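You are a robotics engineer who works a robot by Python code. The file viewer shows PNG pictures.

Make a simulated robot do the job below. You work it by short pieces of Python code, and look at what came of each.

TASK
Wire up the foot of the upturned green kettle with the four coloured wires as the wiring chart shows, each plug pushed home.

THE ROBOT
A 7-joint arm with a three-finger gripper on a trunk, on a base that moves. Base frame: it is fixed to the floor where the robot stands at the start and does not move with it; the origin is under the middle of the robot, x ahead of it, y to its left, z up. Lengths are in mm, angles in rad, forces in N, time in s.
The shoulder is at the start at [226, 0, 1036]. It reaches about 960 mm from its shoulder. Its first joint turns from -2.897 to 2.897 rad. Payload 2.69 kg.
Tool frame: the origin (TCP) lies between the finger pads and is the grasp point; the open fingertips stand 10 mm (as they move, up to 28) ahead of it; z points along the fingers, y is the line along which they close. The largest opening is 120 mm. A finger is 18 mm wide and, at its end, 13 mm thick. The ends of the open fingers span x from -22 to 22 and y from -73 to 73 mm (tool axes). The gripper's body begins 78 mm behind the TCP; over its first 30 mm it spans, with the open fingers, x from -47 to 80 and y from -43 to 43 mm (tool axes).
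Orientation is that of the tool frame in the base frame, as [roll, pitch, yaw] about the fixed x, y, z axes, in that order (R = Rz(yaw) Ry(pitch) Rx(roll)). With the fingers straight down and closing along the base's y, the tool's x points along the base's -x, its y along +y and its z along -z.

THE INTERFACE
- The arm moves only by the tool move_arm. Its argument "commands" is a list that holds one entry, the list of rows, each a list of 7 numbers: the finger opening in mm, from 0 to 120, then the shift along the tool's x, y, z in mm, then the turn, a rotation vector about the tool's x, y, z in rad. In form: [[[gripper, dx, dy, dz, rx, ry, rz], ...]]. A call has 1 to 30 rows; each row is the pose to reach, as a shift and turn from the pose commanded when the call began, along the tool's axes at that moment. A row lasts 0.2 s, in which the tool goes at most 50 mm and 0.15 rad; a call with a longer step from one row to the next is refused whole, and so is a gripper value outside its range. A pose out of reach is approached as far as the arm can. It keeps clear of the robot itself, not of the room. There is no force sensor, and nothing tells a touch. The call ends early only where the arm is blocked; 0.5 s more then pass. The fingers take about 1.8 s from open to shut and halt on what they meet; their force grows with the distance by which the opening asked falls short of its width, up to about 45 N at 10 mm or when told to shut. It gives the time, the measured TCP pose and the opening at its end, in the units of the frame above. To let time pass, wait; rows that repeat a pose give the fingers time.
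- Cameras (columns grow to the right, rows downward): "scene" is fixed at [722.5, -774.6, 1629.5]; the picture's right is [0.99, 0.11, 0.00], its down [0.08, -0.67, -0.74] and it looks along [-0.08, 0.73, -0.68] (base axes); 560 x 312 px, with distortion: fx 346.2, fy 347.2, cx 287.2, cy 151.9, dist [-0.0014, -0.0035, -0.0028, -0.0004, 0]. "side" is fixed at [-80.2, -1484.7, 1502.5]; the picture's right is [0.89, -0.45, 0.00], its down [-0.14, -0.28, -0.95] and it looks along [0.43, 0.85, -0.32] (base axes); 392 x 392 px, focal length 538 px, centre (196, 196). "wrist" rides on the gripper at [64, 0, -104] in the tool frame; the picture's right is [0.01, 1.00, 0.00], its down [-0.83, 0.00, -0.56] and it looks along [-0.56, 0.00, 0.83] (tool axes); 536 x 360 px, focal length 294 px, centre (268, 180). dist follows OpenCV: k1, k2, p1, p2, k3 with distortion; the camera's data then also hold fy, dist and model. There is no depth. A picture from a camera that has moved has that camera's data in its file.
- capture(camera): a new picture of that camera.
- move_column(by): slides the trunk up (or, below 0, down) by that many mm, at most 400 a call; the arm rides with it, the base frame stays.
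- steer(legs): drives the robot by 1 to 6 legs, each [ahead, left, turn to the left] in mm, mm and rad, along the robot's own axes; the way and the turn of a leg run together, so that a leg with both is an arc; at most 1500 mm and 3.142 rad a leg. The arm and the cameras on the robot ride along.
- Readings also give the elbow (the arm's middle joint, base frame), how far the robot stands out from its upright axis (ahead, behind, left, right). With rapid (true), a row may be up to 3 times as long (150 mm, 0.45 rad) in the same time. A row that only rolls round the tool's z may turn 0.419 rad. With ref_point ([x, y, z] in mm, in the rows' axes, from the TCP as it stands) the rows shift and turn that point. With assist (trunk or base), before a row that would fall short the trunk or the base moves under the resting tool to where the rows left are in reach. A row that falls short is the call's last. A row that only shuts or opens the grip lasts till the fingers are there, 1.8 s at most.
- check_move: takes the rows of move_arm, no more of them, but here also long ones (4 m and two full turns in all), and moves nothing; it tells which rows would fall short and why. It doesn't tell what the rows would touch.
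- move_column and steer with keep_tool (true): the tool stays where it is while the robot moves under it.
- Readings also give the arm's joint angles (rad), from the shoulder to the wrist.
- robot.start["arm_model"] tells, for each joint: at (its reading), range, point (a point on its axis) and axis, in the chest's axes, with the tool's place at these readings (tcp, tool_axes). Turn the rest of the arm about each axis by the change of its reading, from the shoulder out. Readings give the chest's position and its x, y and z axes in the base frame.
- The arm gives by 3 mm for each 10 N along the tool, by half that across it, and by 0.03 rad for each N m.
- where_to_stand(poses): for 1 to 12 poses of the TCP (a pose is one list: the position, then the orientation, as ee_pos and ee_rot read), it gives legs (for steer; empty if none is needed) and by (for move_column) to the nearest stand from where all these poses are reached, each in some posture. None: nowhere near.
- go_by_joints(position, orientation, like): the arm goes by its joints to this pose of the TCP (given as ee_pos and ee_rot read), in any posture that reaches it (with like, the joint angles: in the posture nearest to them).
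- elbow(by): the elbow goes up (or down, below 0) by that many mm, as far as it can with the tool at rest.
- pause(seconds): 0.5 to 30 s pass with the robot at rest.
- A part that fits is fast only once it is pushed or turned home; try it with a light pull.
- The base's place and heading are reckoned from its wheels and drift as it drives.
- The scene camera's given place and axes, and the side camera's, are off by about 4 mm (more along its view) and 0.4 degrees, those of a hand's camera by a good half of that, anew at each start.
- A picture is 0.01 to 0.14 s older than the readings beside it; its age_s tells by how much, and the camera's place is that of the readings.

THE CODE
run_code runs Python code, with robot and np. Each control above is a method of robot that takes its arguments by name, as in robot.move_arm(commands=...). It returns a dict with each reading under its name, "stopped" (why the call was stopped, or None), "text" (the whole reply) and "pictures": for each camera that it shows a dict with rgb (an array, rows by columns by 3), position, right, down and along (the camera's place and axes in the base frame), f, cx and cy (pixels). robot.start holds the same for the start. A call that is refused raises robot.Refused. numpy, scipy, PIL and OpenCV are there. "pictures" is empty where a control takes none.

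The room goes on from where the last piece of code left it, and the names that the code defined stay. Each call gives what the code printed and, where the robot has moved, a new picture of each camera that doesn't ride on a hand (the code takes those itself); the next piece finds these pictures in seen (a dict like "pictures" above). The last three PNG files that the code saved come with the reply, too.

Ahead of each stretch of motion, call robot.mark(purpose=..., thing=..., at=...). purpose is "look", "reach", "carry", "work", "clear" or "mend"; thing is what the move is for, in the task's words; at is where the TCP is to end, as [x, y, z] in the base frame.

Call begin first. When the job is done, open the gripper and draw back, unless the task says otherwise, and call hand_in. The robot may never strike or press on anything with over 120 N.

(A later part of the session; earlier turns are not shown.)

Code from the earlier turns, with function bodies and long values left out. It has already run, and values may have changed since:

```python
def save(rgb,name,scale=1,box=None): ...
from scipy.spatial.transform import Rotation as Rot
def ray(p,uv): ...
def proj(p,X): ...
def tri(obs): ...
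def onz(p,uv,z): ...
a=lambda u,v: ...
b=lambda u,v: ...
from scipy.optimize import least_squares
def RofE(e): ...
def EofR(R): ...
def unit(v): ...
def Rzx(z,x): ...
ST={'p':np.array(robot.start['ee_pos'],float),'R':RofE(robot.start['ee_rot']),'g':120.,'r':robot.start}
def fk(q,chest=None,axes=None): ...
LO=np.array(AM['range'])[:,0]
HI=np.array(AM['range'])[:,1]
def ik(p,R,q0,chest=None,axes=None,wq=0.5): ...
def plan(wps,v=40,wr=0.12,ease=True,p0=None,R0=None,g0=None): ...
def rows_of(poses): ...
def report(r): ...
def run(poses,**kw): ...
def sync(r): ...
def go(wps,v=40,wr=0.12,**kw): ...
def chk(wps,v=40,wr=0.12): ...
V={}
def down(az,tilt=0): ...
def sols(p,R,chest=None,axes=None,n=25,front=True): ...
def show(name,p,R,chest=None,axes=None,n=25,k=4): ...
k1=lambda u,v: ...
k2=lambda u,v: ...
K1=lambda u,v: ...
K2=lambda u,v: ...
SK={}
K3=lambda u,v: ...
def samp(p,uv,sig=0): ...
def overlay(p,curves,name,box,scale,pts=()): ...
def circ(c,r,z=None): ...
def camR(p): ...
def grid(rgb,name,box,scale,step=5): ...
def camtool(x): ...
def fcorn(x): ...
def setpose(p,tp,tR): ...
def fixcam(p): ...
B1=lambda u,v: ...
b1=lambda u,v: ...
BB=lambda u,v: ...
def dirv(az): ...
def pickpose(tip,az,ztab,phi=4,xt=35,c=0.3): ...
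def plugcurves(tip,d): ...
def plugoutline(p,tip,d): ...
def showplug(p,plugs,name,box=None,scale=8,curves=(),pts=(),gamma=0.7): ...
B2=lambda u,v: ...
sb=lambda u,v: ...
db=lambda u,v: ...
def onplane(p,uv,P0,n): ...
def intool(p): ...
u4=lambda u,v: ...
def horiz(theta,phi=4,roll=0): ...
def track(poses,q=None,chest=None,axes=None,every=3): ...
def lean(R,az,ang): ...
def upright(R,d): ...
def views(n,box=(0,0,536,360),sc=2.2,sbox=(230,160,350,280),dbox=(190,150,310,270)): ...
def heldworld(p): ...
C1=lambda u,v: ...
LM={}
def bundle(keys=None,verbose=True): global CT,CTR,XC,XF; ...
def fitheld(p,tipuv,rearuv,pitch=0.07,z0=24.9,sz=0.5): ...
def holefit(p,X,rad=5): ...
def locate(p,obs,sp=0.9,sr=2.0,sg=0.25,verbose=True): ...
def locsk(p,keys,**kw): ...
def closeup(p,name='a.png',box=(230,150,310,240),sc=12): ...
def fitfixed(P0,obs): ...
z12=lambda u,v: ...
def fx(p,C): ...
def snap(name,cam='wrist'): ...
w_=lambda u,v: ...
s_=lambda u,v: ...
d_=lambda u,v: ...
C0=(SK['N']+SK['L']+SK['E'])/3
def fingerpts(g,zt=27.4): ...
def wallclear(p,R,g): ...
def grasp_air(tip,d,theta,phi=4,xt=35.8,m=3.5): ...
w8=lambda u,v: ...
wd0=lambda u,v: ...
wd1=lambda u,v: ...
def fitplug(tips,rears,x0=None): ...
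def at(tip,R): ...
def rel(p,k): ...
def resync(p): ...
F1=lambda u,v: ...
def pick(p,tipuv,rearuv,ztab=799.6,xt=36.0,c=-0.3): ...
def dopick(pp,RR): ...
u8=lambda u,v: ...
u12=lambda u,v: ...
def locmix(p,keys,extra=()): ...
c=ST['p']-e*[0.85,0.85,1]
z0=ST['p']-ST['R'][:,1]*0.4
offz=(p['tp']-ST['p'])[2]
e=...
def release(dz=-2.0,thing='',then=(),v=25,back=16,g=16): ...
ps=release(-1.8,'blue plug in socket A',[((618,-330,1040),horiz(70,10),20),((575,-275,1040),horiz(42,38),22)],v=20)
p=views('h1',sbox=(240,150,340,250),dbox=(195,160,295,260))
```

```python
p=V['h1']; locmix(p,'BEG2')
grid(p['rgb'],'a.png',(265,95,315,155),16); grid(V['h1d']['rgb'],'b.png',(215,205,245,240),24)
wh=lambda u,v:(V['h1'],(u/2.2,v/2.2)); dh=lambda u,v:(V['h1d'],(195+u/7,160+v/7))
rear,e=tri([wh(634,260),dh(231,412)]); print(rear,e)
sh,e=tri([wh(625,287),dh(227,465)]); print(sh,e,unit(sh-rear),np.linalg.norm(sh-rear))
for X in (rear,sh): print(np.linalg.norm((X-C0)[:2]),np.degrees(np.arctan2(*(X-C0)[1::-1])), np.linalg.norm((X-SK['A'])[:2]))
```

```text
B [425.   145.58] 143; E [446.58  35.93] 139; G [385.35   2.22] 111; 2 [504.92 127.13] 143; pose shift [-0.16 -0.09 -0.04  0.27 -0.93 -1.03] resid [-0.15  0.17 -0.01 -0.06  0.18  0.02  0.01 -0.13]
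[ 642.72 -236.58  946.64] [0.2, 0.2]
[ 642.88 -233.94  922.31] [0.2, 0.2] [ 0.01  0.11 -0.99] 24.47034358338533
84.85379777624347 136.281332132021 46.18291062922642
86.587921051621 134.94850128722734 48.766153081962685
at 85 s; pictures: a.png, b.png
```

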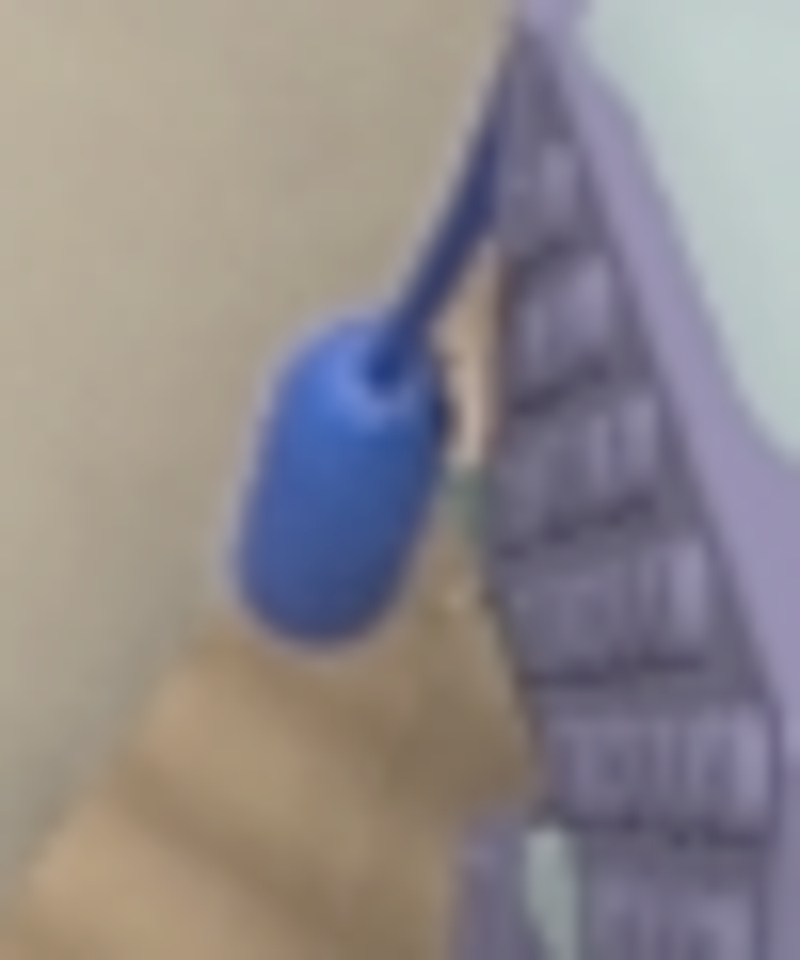

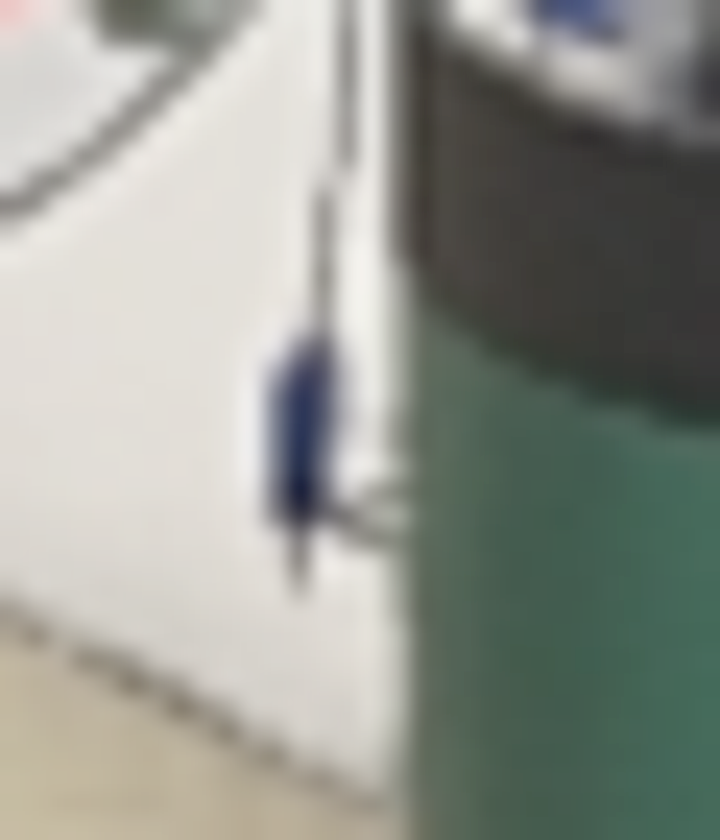

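```python
d=unit(sh-rear); tip=rear+34.3*d
for t in (-50,-45,-40,-35):
    for ph in (4,8):
        pq,R=grasp_air(tip,d,t,ph,m=3.3); print(t,ph,wallclear(pq,R,16),wallclear(pq,R,9.5)[0])
pg,Rg=grasp_air(tip,d,-43,5,m=3.3)
for dx in (-70,-110):
    ch=np.array(ST['r']['chest position'])+[dx,0,0]; p0=ST['p']+[dx,0,0]
    wps=[((555,-215,1000),horiz(-5,25),22),(pg-Rg[:,2]*28,Rg,22),(pg,Rg,22)]
    print(dx); q=track(plan(wps,p0=p0),chest=ch)
    RN=horiz(-45); track(plan([(pg-Rg[:,2]*10+[0,0,110],RN,None),at(SK['N']+[0,0,15],RN),at(SK['N']+[0,0,-14],RN)],p0=pg,R0=Rg),q=q,chest=ch)
```

```text
-50 4 (np.float64(4.071717612727284), array([ 9. , -8. , 27.4])) 3.785764417541202
-50 8 (np.float64(2.563342511668125), array([22. ,  8. , 27.4])) 1.8172697136068336
-45 4 (np.float64(3.7390169992112874), array([22. ,  8. , 27.4])) 3.3026227133590993
-45 8 (np.float64(1.7493364841474062), array([22. ,  8. , 27.4])) 1.30359020332817
-40 4 (np.float64(2.9946601478877994), array([22. ,  8. , 27.4])) 2.8577126216962085
-40 8 (np.float64(0.9842997901199624), array([22. ,  8. , 27.4])) 0.8458573264492486
-35 4 (np.float64(2.288961947403976), array([22. ,  8. , 27.4])) 2.257991783087988
-35 8 (np.float64(0.27585603653642465), array([22. ,  8. , 27.4])) 0.24183614260275021
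-70
0 [1.83, 1.26, -0.9, 1.94, -1.11, 1.53, -0.53] err 0.0 elb [  93. -345.  945.]
3 [1.92, 1.17, -0.96, 2.21, -1.39, 1.3, -0.19] err 0.0 elb [  67. -329.  913.]
6 [1.93, 1.09, -1.06, 2.47, -1.89, 1.21, 0.32] err 0.0 elb [  70. -318.  885.]
8 [1.91, 1.18, -1.22, 2.57, -2.28, 1.19, 0.73] err 7.4 elb [  77. -329.  908.]
9 [1.89, 1.38, -1.36, 2.57, -2.49, 1.12, 1.05] err 18.1 elb [  78. -348.  974.]
10 [1.81, 1.62, -1.5, 2.57, -2.7, 1.16, 1.45] err 23.6 elb [ 104. -357. 1055.]
11 [1.65, 2.05, -1.72, 2.57, -2.84, 1.25, 2.03] err 21.7 elb [ 166. -323. 1197.]
12 [1.46, 2.16, -1.86, 2.57, -2.83, 1.45, 2.25] err 11.9 elb [ 225. -298. 1228.]
15 [1.29, 2.07, -1.95, 2.46, -2.83, 1.66, 2.3] err 0.0 elb [ 276. -301. 1195.]
0 [1.3, 2.09, -1.93, 2.46, -2.8, 1.66, 2.29] err 0.0 elb [ 273. -298. 1203.]
3 [1.42, 2.16, -1.64, 2.47, -2.65, 1.67, 2.09] err 0.0 elb [ 237. -291. 1234.]
6 [1.36, 2.11, -1.77, 2.3, -2.77, 1.56, 2.06] err 0.0 elb [ 255. -300. 1212.]
7 [1.35, 2.09, -1.81, 2.3, -2.79, 1.57, 2.07] err 0.0 elb [ 260. -302. 1205.]
-110
0 [1.83, 1.26, -0.9, 1.93, -1.11, 1.53, -0.53] err 0.0 elb [  55. -345.  945.]
3 [1.88, 1.19, -0.97, 2.18, -1.41, 1.28, -0.18] err 0.0 elb [  40. -334.  918.]
6 [1.83, 1.12, -1.08, 2.4, -1.96, 1.19, 0.36] err 0.0 elb [  60. -329.  894.]
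9 [1.68, 1.02, -1.23, 2.53, -2.61, 1.37, 0.77] err 0.0 elb [ 116. -314.  855.]
12 [1.44, 1.95, -1.78, 2.49, -2.86, 1.5, 2.04] err 0.0 elb [ 193. -330. 1161.]
15 [1.26, 1.94, -1.9, 2.34, -2.86, 1.65, 2.16] err 0.0 elb [ 252. -313. 1154.]
0 [1.27, 1.96, -1.87, 2.34, -2.84, 1.65, 2.15] err 0.0 elb [ 250. -312. 1162.]
3 [1.32, 2.11, -1.68, 2.35, -2.68, 1.66, 2.03] err 0.0 elb [ 227. -294. 1215.]
6 [1.28, 2.05, -1.79, 2.18, -2.78, 1.54, 2.0] err 0.0 elb [ 243. -299. 1193.]
7 [1.26, 2.03, -1.81, 2.18, -2.8, 1.55, 2.02] err 0.0 elb [ 248. -301. 1187.]
at 85 s; pictures: none, as the robot has not moved
```

```python
ch=np.array(ST['r']['chest position'])+[-100,0,0]
pre=pg-Rg[:,2]*32+[0,0,8]
for q2 in (1.0,1.3,1.6):
    def f(x):
        a_,B,_=fk(x,ch); return np.r_[a_-pre,300*Rot.from_matrix(B@Rg.T).as_rotvec(),100*(x[1]-q2)]
    s=least_squares(f,[1.4,q2,-1.5,2.35,0.2,-1.7,-1.3],bounds=(LO,HI)); print(np.round(s.x,2),s.cost,fk(s.x,ch)[2][3])
    if q2==1.3: QF=s.x
q0=np.array(ST['r']['joint angles'])
for t in np.linspace(0,1,9):
    a_,B,P=fk(q0+(QF-q0)*t,ch); print(np.round(a_),B[:,2],np.round(P[3]),np.round(P[5]))
track(plan([(pg,Rg,None),(pg-Rg[:,2]*10+[0,0,110],RN,None),at(SK['N']+[0,0,15],RN),at(SK['N']+[0,0,-14],RN)],p0=pre,R0=Rg),q=QF,chest=ch)
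```

```text
[ 1.37  1.   -1.48  2.45 -0.25 -1.77 -1.95] 4.8470710026181006e-26 [ 222.13 -291.53  842.96]
[ 1.38  1.3  -1.59  2.45 -0.08 -1.82 -1.65] 6.584223418605497e-26 [ 226.59 -333.87  937.72]
[ 1.36  1.6  -1.7   2.45  0.11 -1.82 -1.34] 9.727970460424399e-26 [ 236.33 -344.63 1040.79]
[ 476. -277. 1039.] [ 0.59  0.52 -0.62] [  68. -347.  950.] [ 338. -401. 1184.]
[ 545. -208. 1090.] [ 0.7   0.64 -0.31] [  89. -349.  949.] [ 380. -359. 1163.]
[ 590. -158. 1145.] [0.75 0.66 0.02] [ 110. -351.  947.] [ 414. -314. 1140.]
[ 621. -136. 1187.] [0.77 0.56 0.3 ] [ 130. -351.  946.] [ 438. -267. 1116.]
[ 646. -139. 1202.] [0.82 0.34 0.47] [ 150. -350.  944.] [ 454. -218. 1092.]
[ 666. -158. 1180.] [0.88 0.05 0.48] [ 170. -347.  943.] [ 460. -170. 1067.]
[ 673. -178. 1124.] [ 0.91 -0.23  0.34] [ 189. -344.  941.] [ 458. -124. 1044.]
[ 654. -193. 1044.] [ 0.87 -0.47  0.1 ] [ 208. -339.  939.] [ 448.  -81. 1021.]
[ 602. -200.  965.] [ 0.73 -0.67 -0.16] [ 227. -334.  938.] [ 431.  -42. 1001.]
0 [1.39, 1.3, -1.6, 2.42, -0.08, -1.79, -1.65] err 0.0 elb [ 224. -334.  937.]
3 [1.34, 1.39, -1.46, 2.39, 0.01, -1.81, -1.73] err 0.0 elb [ 241. -338.  973.]
6 [1.32, 1.44, -1.4, 2.23, 0.05, -1.69, -1.78] err 0.0 elb [ 249. -338.  994.]
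8 [1.33, 1.41, -1.47, 2.21, -0.02, -1.66, -1.74] err 0.0 elb [ 245. -337.  979.]
at 85 s; pictures: none, as the robot has not moved
```

```python
robot.mark(purpose='reach',thing='blue wire, free plug',at=[float(x) for x in pg])
r=robot.steer(legs=[[-100,0,0]]); print(r['text']); sync(r)
ch=np.array(r['chest position'])
pre=np.array([585,-172,1005.])
QF,e=ik(pre,Rg,QF); print(np.round(QF,2),e)
q0=np.array(r['joint angles'])
for t in np.linspace(0,1,11):
    a_,B,P=fk(q0+(QF-q0)*t); print(np.round(a_),B[:,2],'clear %.0f'%wallclear(a_,B,22)[0],'wire %.0f'%np.min(np.linalg.norm((a_+fingerpts(22)@B.T)[:,None]-np.array([[644,-243,z] for z in range(920,1060,10)])[None],axis=2)))
```

```text
t: 86.3
ee_pos: [474.3, -278.8, 1041.3]
ee_rot: [-3.141, -0.906, 0.732]
gripper_width: 21.1
joint angles: [1.813, 1.272, -0.894, 1.894, -1.087, 1.569, -0.571]
elbow: [67.7, -345.7, 951.5]
trunk travel left (down, up): [-613.0, 1.0]
robot x, y, heading: [-103.1, -0.6, -0.001]
stands out: [618.0, 306.0, 306.0, 453.0]
chest position: [25.6, -1.1, 1035.2]
chest axes: [[1.0, -0.0011, 0.0004], [0.0011, 1.0, 0.0], [-0.0004, 0.0, 1.0]]
[ 1.29  1.34 -1.47  2.52  0.01 -1.97 -1.69] 0.0004346151727444167
[ 475. -278. 1040.] [ 0.58  0.53 -0.62] clear 119 wire 130
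[ 534. -216. 1089.] [ 0.69  0.63 -0.36] clear 100 wire 82
[ 572. -164. 1143.] [ 0.73  0.68 -0.07] clear 146 wire 105
[ 597. -131. 1193.] [0.74 0.65 0.2 ] clear 189 wire 146
[ 616. -118. 1228.] [0.75 0.52 0.41] clear 216 wire 174
[ 633. -122. 1242.] [0.78 0.33 0.54] clear 220 wire 180
[ 649. -135. 1229.] [0.83 0.1  0.55] clear 199 wire 160
[ 659. -150. 1191.] [ 0.88 -0.14  0.45] clear 159 wire 122
[ 655. -161. 1134.] [ 0.9  -0.35  0.27] clear 109 wire 77
[ 631. -168. 1067.] [ 0.85 -0.52  0.05] clear 54 wire 42
[ 585. -172. 1005.] [ 0.73 -0.67 -0.16] clear 68 wire 61
at 86 s; pictures: scene, side
```

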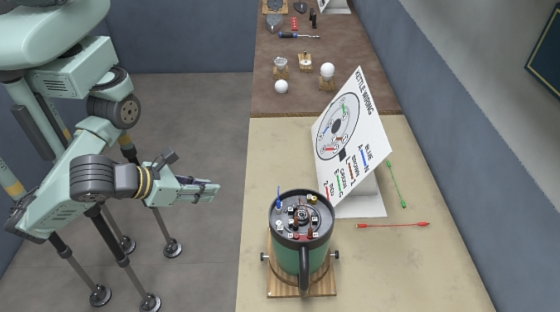

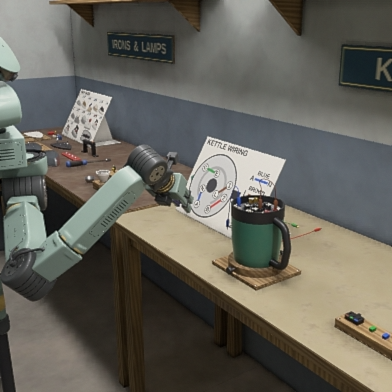

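```python
pre=np.array([572,-205,1010.]); Rp=horiz(-30,16)
QF,e=ik(pre,Rp,np.array([1.5,1.45,-1.35,2.4,-0.1,-1.5,-1.5])); print(np.round(QF,2),e)
for t in np.linspace(0,1,11):
    a_,B,P=fk(q0+(QF-q0)*t); print(np.round(a_),'clear %.0f'%wallclear(a_,B,22)[0],'wire %.0f'%np.min(np.linalg.norm((a_+fingerpts(22)@B.T)[:,None]-np.array([[644,-243,z] for z in range(920,1060,10)])[None],axis=2)))
```

```text
[ 1.64  1.65 -1.44  2.57  0.44 -1.47 -1.61] 2.6732935949637486
[ 475. -278. 1040.] clear 119 wire 130
[ 514. -217. 1090.] clear 115 wire 101
[ 540. -166. 1140.] clear 157 wire 122
[ 558. -130. 1186.] clear 198 wire 157
[ 575. -113. 1219.] clear 222 wire 181
[ 594. -112. 1234.] clear 227 wire 186
[ 614. -123. 1226.] clear 210 wire 169
[ 630. -141. 1193.] clear 172 wire 132
[ 633. -162. 1140.] clear 120 wire 81
[ 616. -184. 1075.] clear 56 wire 33
[ 574. -206. 1010.] clear 53 wire 49
at 86 s; pictures: none, as the robot has not moved
```

```python
pre=np.array([590,-178,1002.]); QF,e=ik(pre,Rg,np.array([1.29,1.34,-1.47,2.5,0.01,-1.95,-1.69])); print(np.round(QF,2),e)
try:
    r=robot.go_by_joints(position=[float(x) for x in pre],orientation=[float(x) for x in EofR(Rg)],like=[float(x) for x in QF])
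    ST['p']=pre; ST['R']=Rg; report(r)
    p=snap('i1'); showplug(p,[(tip,d)],'a.png',(100,0,460,300),3.5,curves=[circ(SK[k],6.5) for k in SK]+[circ(C0,75,1002.9)])
except robot.Refused as ex: print('refused',ex)
```

```text
[ 1.3   1.34 -1.48  2.5   0.01 -1.94 -1.69] 3.138620667160327e-05
t 91.6 pos [ 590.3 -178.2 1002.1] err [ 0.3 -0.2  0.1] roterr(mrad) [ 2.24 -1.57 -2.87] g 21.1 stopped None
  q [1.3, 1.901, -1.674, 2.496, 0.386, -1.829, -1.101] elbow [249.4, -321.8, 1149.6] chest [25.4, -1.2, 1035.3]
at 92 s; pictures: scene, side, a.png
```

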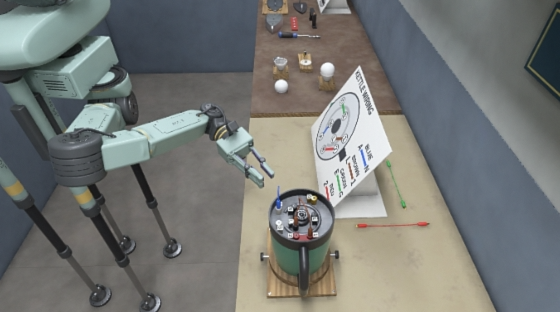

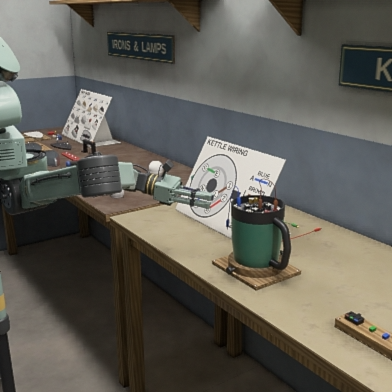

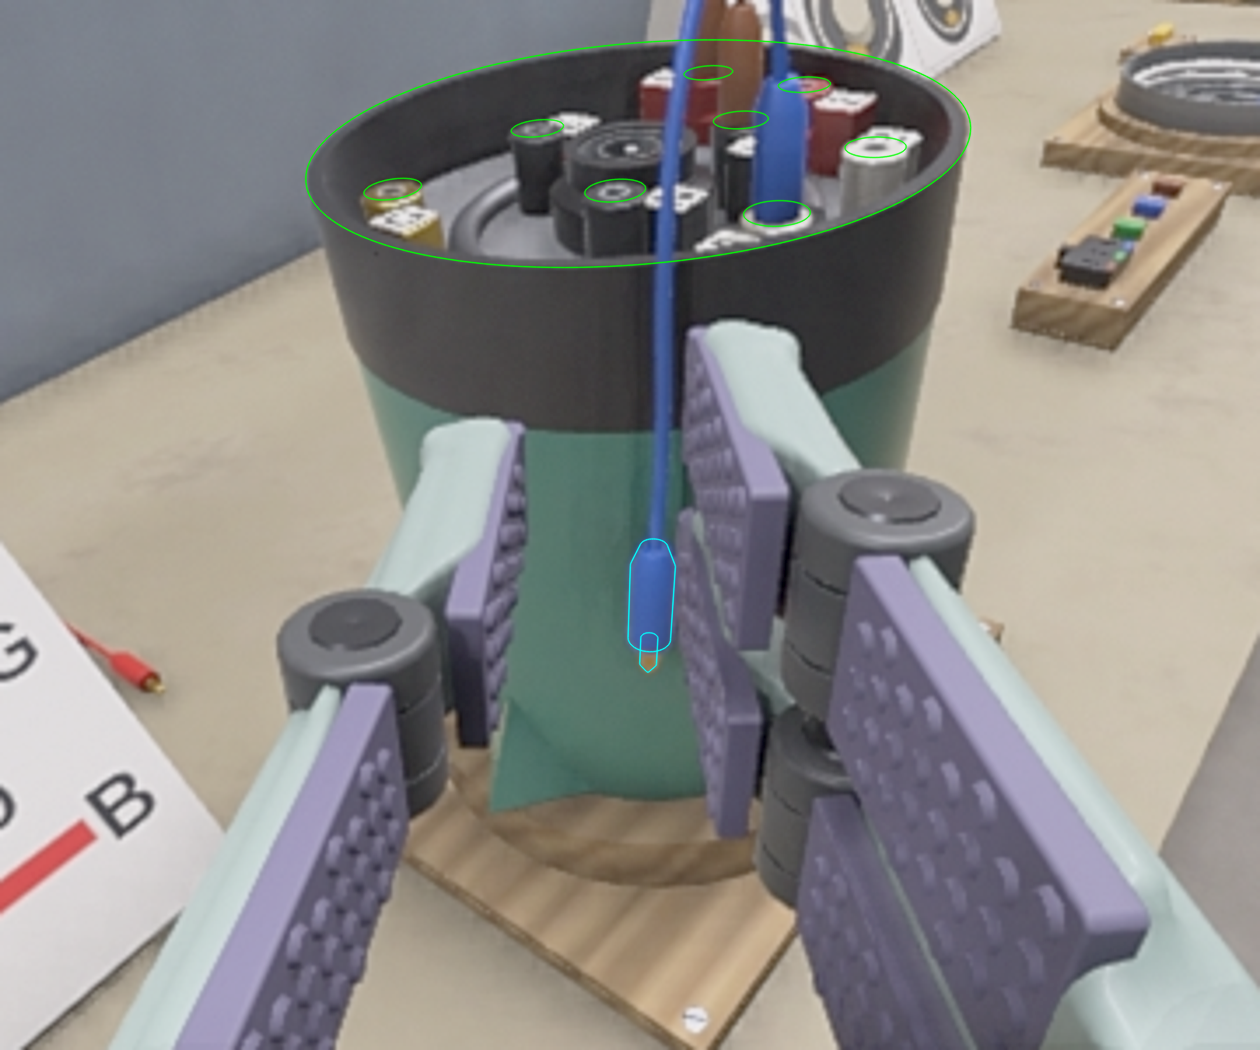

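```python
p=V['i1']; wi=lambda u,v:np.array([100+u/3.5,v/3.5])
setpose(p,*p['prior']); locate(p,[(SK['N'],wi(615,191)),(SK['B'],wi(876,147)),(SK['G'],wi(392,190)),(LM['screw1'],wi(694,1020))],sp=1.5,sr=3,sg=0.4)
h16=lambda u,v:(V['h1'],np.array([265+u/16,95+v/16])); d24=lambda u,v:(V['h1d'],np.array([215+u/24,205+v/24]))
tip,d=fitplug([(p,wi(648,671)),d24(297,592)],[(p,wi(654,544)),h16(383,372),d24(320,340)])
pg,Rg=grasp_air(tip,d,-44,5,xt=36,m=3.3); print(wallclear(pg,Rg,16)); resync(p)
go([(pg-Rg[:,2]*28+[0,0,12],Rg,22),(pg-Rg[:,2]*12,Rg,20)],v=16,wr=0.05)
p=snap('i2'); showplug(p,[(tip,d)],'a.png'); showplug(p,[(tip,d)],'b.png',(100,0,460,300),3,curves=[circ(SK[k],6.5) for k in SK]+[circ(C0,75,1002.9)],pts=[LM['screw1']])
showplug(snap('i2d','side'),[(tip,d)],'c.png',(205,195,255,245),16)
```

```text
pose shift [ 0.11 -0.3   0.07  0.11  0.69  0.53] resid [-0.05 -0.03 -0.16  0.18  0.07 -0.21  0.18  0.06]
fit [ 642.91 -233.14  912.74   -0.      0.12   -0.99] [ 0.02 -0.11 -0.22 -0.25  0.07  0.33  0.27 -0.09 -0.22 -0.3 ]
(np.float64(2.1930960154727615), array([22. ,  8. , 27.4]))
t 93.5 pos [ 617.2 -212.3  955.4] err [-0.54  1.02  0.86] roterr(mrad) [-5.76  3.18  2.87] g 20.5 stopped None
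  q [1.292, 1.847, -1.824, 2.384, 0.262, -1.733, -1.08] elbow [253.3, -323.8, 1126.4] chest [25.4, -1.2, 1035.3]
at 94 s; pictures: scene, side, a.png, b.png, c.png
```

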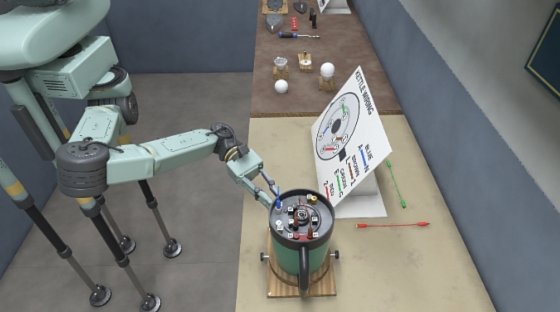

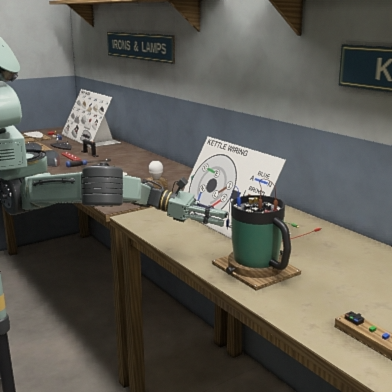

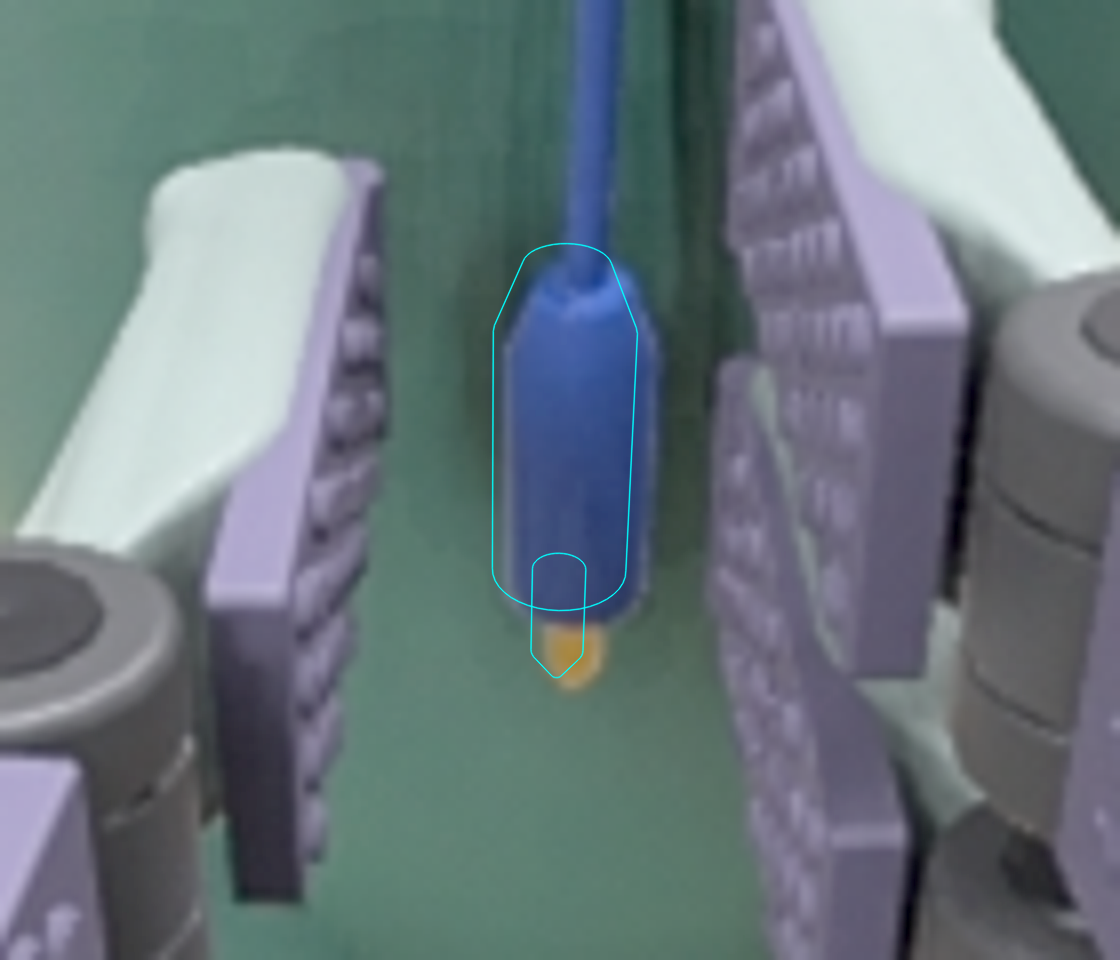

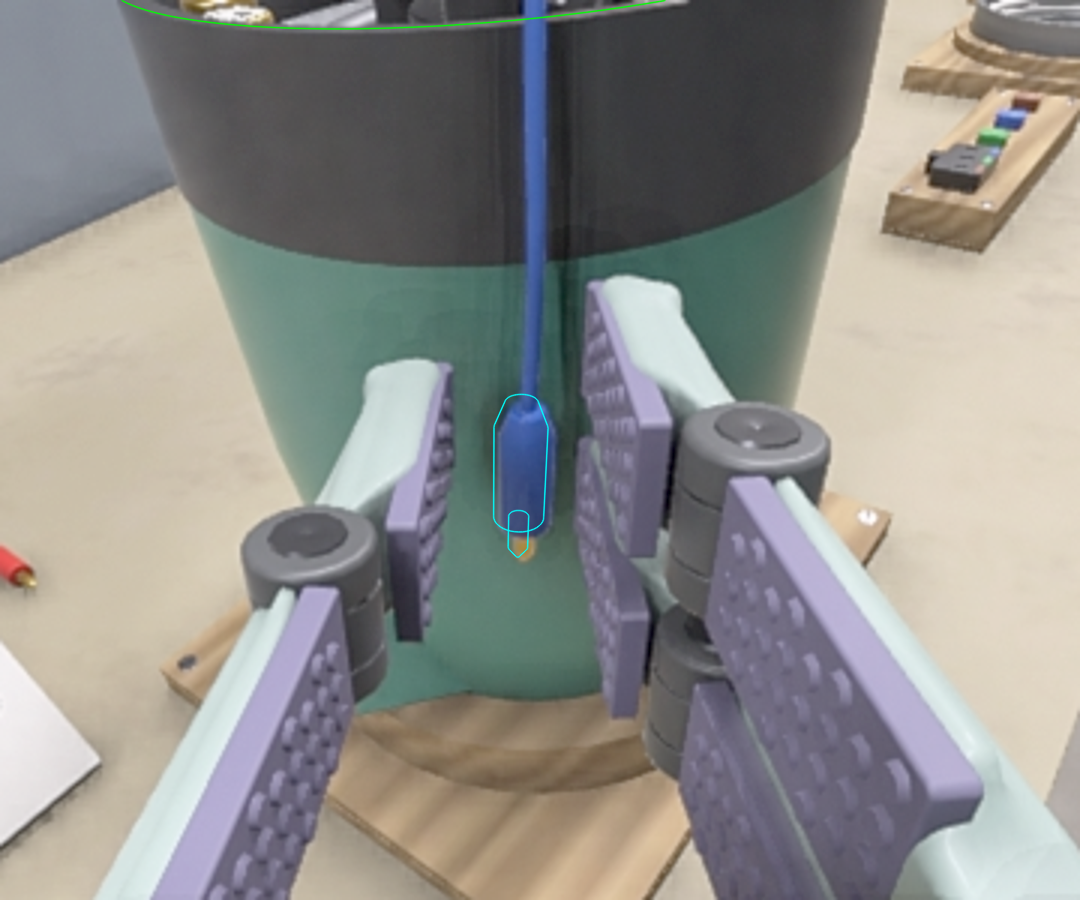

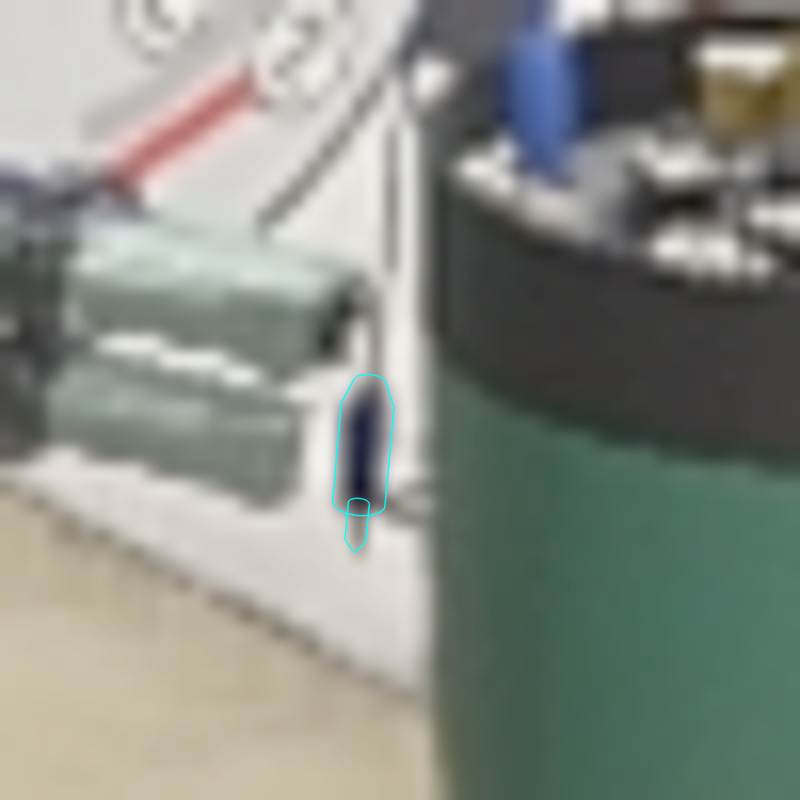

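```python
def locplug(p,box,tipuv,rearuv,sc=8):
    setpose(p,*p['prior']); locate(p,[(tip,np.array(box[:2])+np.array(tipuv)/sc),(tip-34.3*d,np.array(box[:2])+np.array(rearuv)/sc)],sp=0.9,sr=2,sg=0.4)
    print('tip in tool',p['tR'].T@(tip-p['tp']),p['tR'].T@d)
p=V['i2']; setpose(p,*p['prior']); box=showplug(p,[(tip,d)],'x.png'); locplug(p,box,(572,690),(587,283)); resync(p)
go([(pg,Rg,17)],v=6,wr=0.05)
p=snap('i3'); box=showplug(p,[(tip,d)],'a.png'); print(p['tR'].T@(tip-p['tp']))
showplug(intool(p),[(np.array([-36,0,26.5]),unit([-1,0,0.087]))],'b.png',(235,120,310,215),10)
```

```text
pose shift [ 1.34  0.27  0.85 -0.23 -0.17  0.2 ] resid [ 0.06 -0.11 -0.18 -0.01]
tip in tool [-37.12   1.83  39.18] [-1.   -0.01  0.09]
t 94.8 pos [ 625.2 -222.6  950.2] err [-1.1  -1.13 -2.3 ] roterr(mrad) [ 4.33 -3.93  1.9 ] g 17.7 stopped None
  q [1.304, 1.838, -1.834, 2.36, 0.243, -1.695, -1.075] elbow [249.3, -333.2, 1122.6] chest [25.4, -1.2, 1035.3]
[-34.1   -2.05  26.97]
at 95 s; pictures: scene, side, x.png, a.png, b.png
```

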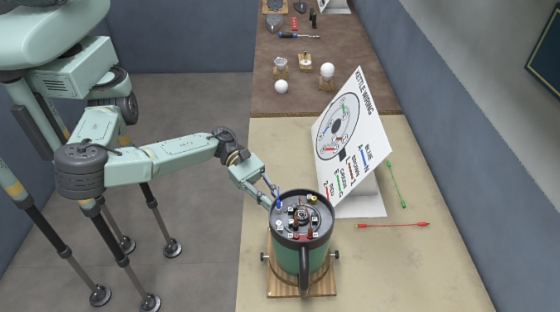

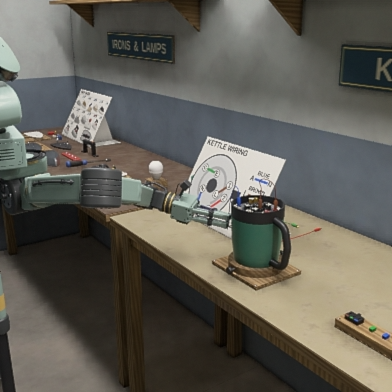

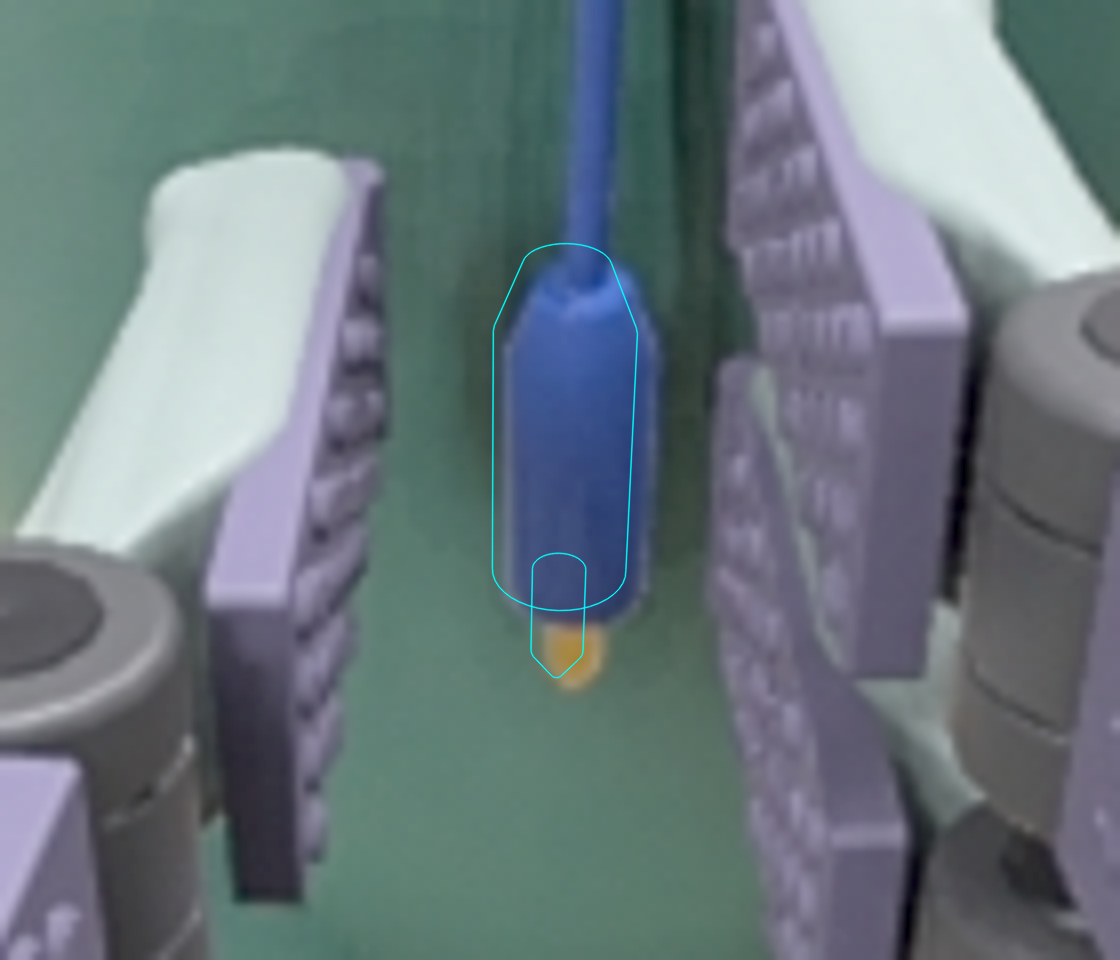

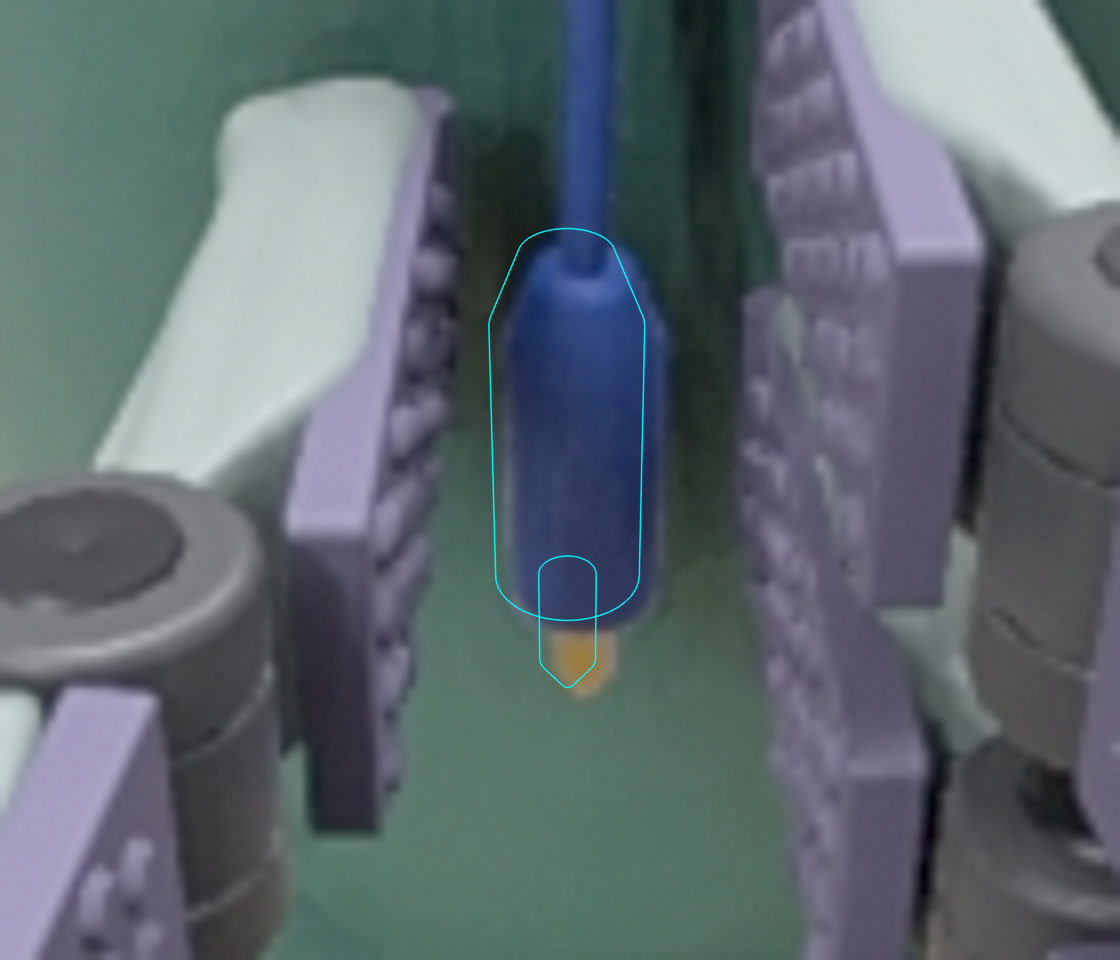

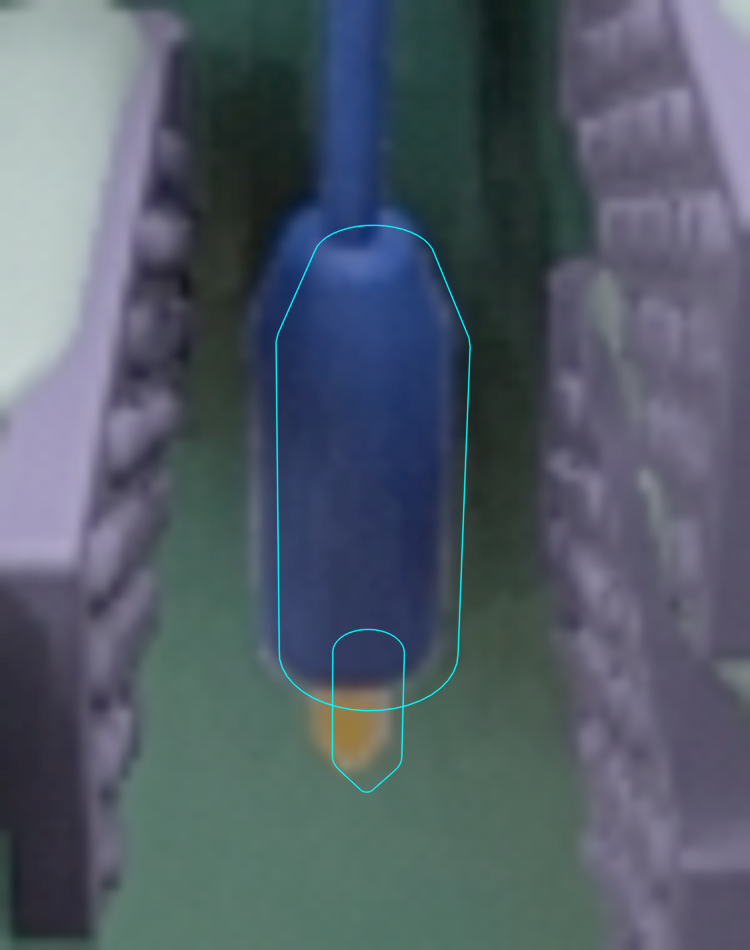

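```python
locplug(V['i3'],box,(583,698),(586,268))
pt=ST['p']+ST['R']@[0.5,-0.6,0.3]
run([(pt,ST['R'],15),(pt,ST['R'],3)])
p=snap('i4'); grid(p['rgb'],'a.png',(235,120,310,215),12); print(p['tR'].T@(tip-p['tp']))
```

```text
pose shift [ 1.24  0.23  0.62 -0.22 -0.14  0.11] resid [ 0.06 -0.16 -0.15  0.05]
tip in tool [-34.76  -0.96  26.34] [-1.    0.    0.09]
t 95.8 pos [ 626.4 -220.1  951.6] err [-0.57  1.24 -1.39] roterr(mrad) [ 4.33 -3.93  1.9 ] g 10.0 stopped None
  q [1.302, 1.838, -1.834, 2.356, 0.244, -1.693, -1.077] elbow [250.0, -331.0, 1119.1] chest [25.4, -1.2, 1035.3]
[-35.     0.13  26.76]
at 96 s; pictures: scene, side, a.png
```

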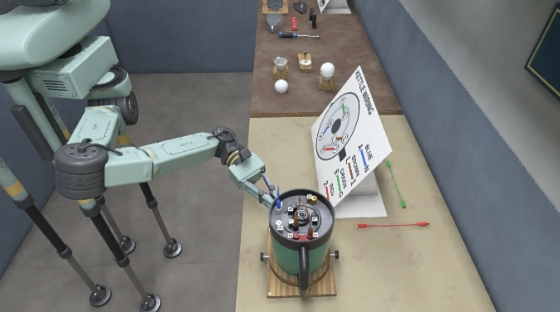

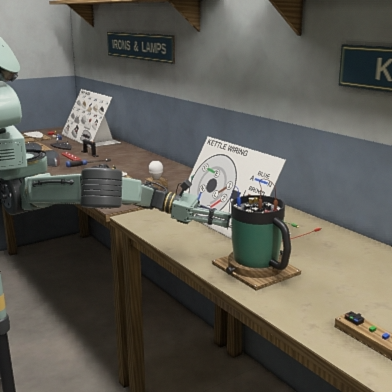

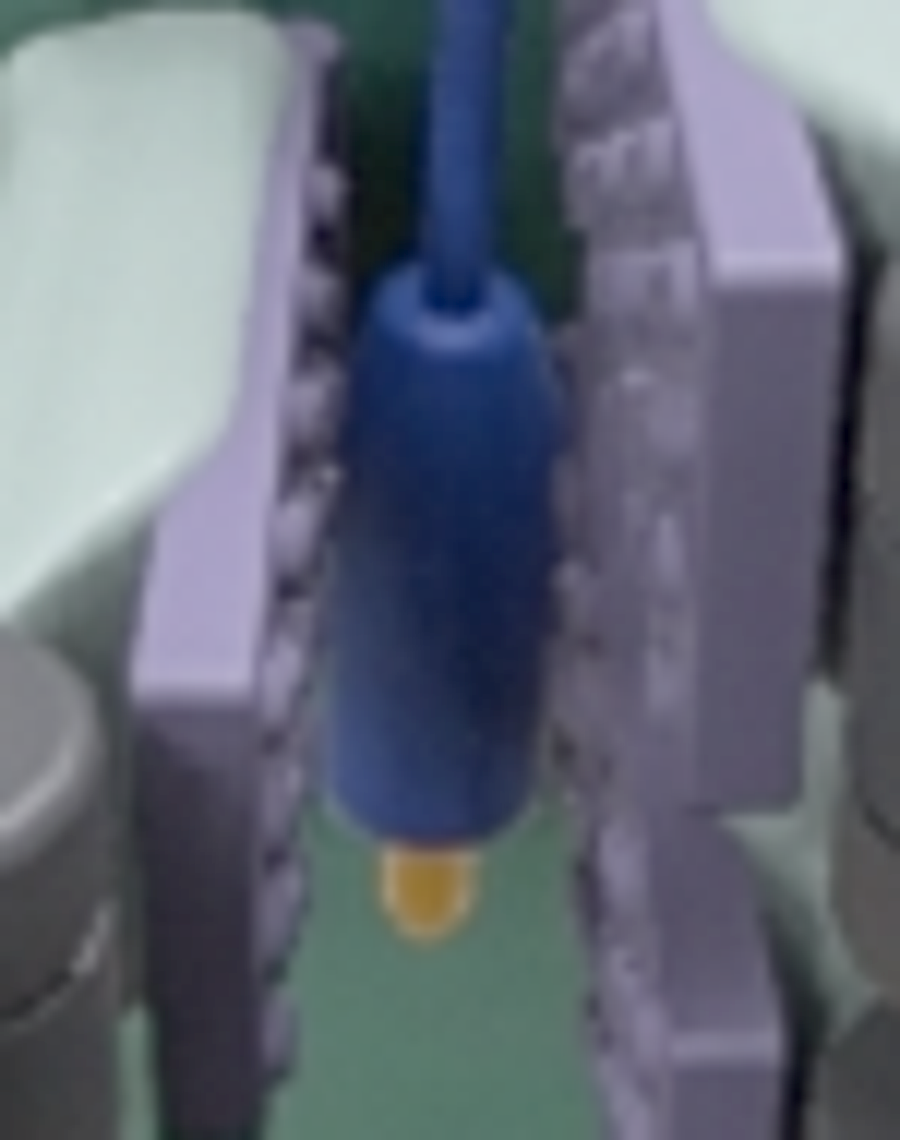

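```python
HELD=fitheld(V['i4'],u4(426,940),u4(455,300),pitch=0.087,z0=23.9,sz=0.6)
RN=upright(horiz(-48),HELD[1]); t0=ST['p']+ST['R']@HELD[0]
wps=[at(t0-dirv(-44)*6+[0,0,12],ST['R']),at((643,-226,1000),RN),at((652,-235,1020),RN),at((676,-261,1019),RN),at(SK['N']+[0,0,9],RN)]
chk(wps,v=20)
robot.mark(purpose='carry',thing='blue wire, second plug to socket N',at=[float(x) for x in at(SK['N']+[0,0,-10],RN)[0]])
go(wps,v=20)
p=snap('j1'); showplug(p,[heldworld(p)],'a.png',(60,0,480,320),2.8,curves=[circ(SK[k],6.5) for k in SK]); closeup(p,'b.png',(220,110,320,250),8)
```

```text
held [-35.52  -0.65  26.26  -0.03   0.09] [ 0.   -0.11 -0.    0.08 -0.11 -0.06]
every row is in reach
t 98.4 pos [ 670.4 -256.6 1045. ] err [-0.53 -1.36 -1.13] roterr(mrad) [ 4.17 -1.02 -4.13] g 10.0 stopped None
  q [1.286, 1.909, -1.66, 2.166, 0.349, -1.651, -1.325] elbow [254.3, -318.5, 1151.0] chest [25.1, -0.0, 1033.5]
at 98 s; pictures: scene, side, a.png, b.png
```

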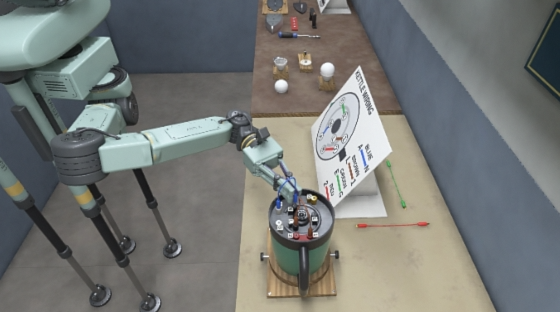

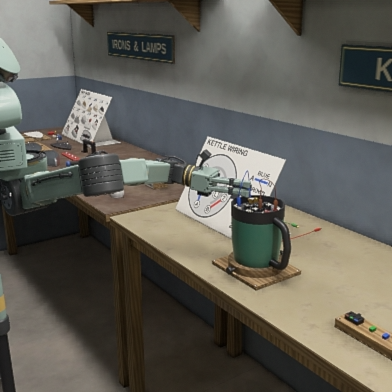

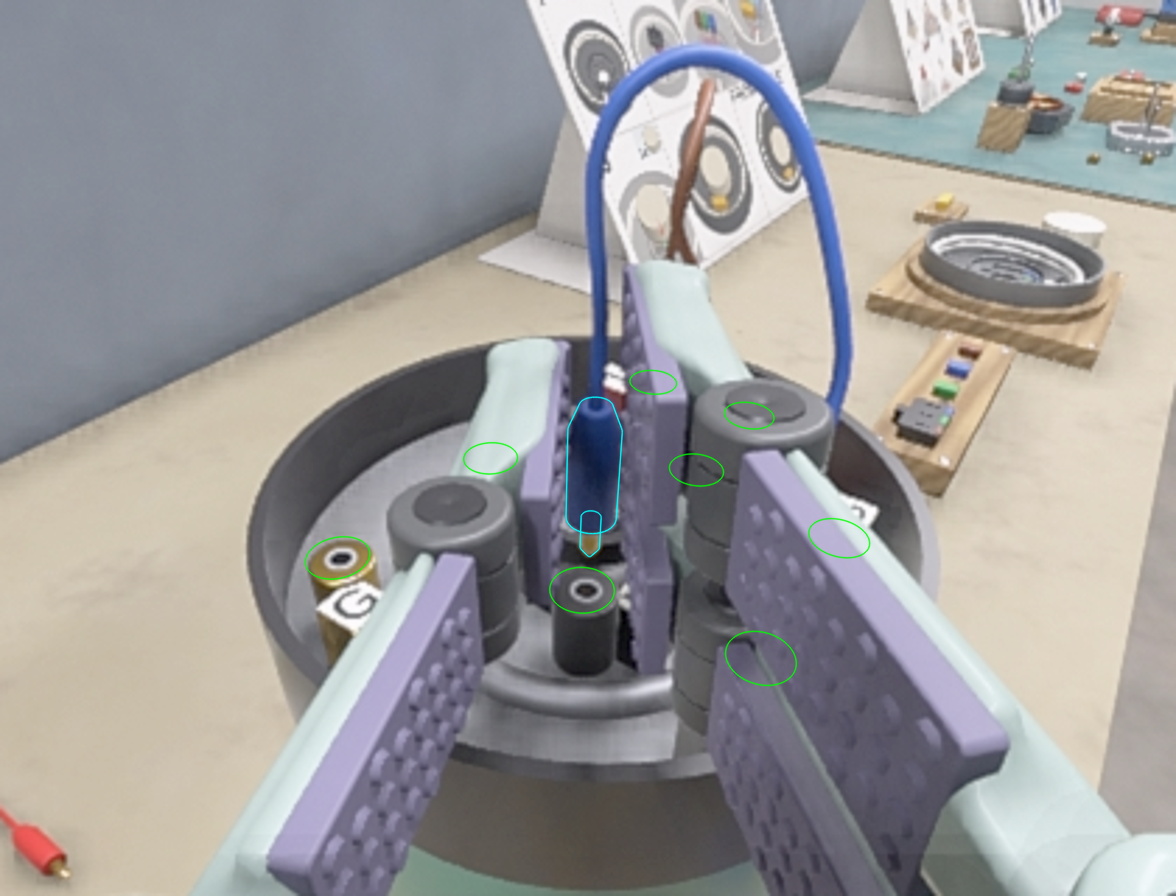

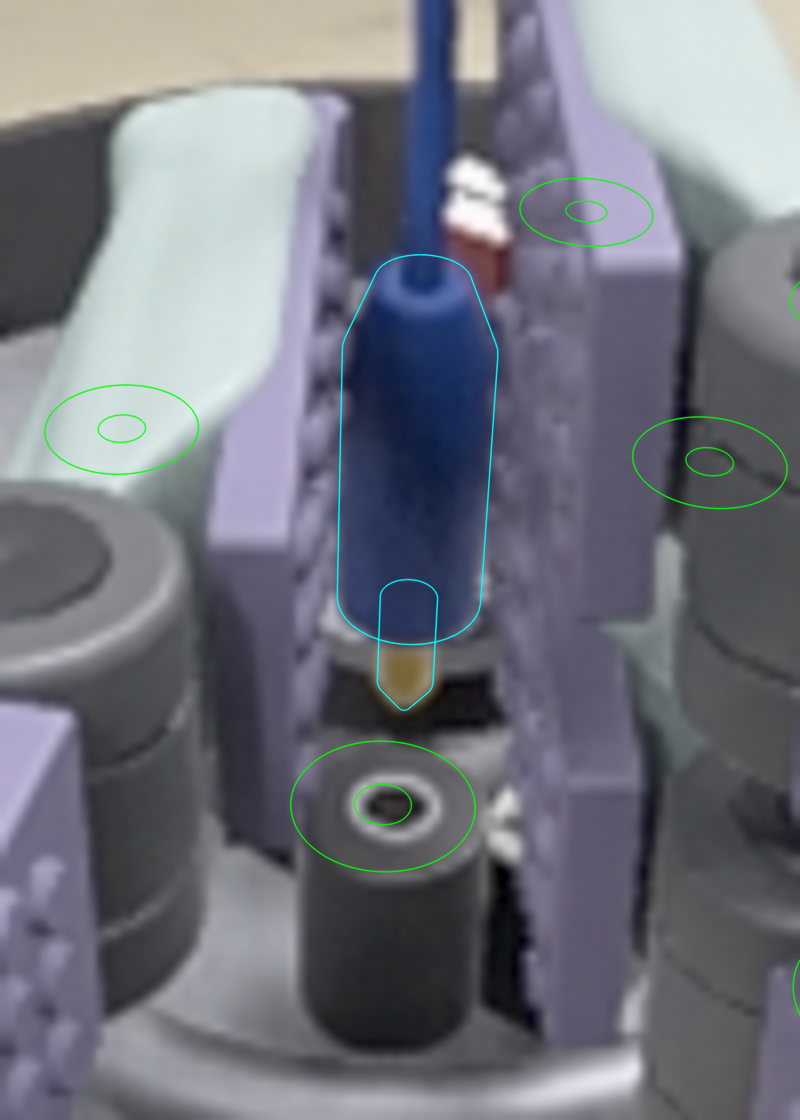

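```python
p=V['j1']; locmix(p,'NG'); e=rel(p,'N')
go([(ST['p']-e*[0.7,0.7,1]+[0,0,1.8],None,None)],v=4)
p=snap('j2'); locmix(p,'NG'); e=rel(p,'N'); closeup(p)
```

```text
N [269.38 210.82] 101; G [181.86 199.51] 149; pose shift [ 0.77  0.33 -0.02  0.27 -0.47 -0.36] resid [-0.07  0.08  0.04 -0.09]

tip-socket [ 0.7  -1.44  8.21] offset [ 0.74 -1.51 -0.74]
t 99.2 pos [ 668.8 -255.3 1039.2] err [-1.64 -1.07 -0.52] roterr(mrad) [ 4.92 -1.53 -2.17] g 10.0 stopped None
  q [1.285, 1.901, -1.674, 2.176, 0.337, -1.658, -1.314] elbow [253.0, -318.5, 1147.7] chest [25.1, -0.0, 1033.5]
N [267.96 198.74] 68; G [179.27 187.6 ] 140; pose shift [ 0.4  -0.3  -0.16  0.12 -0.32 -0.49] resid [-0.08  0.08  0.08 -0.09]

tip-socket [-1.72 -0.19  1.35] offset [-1.2  -1.29 -1.18]
at 99 s; pictures: scene, side, a.png
```

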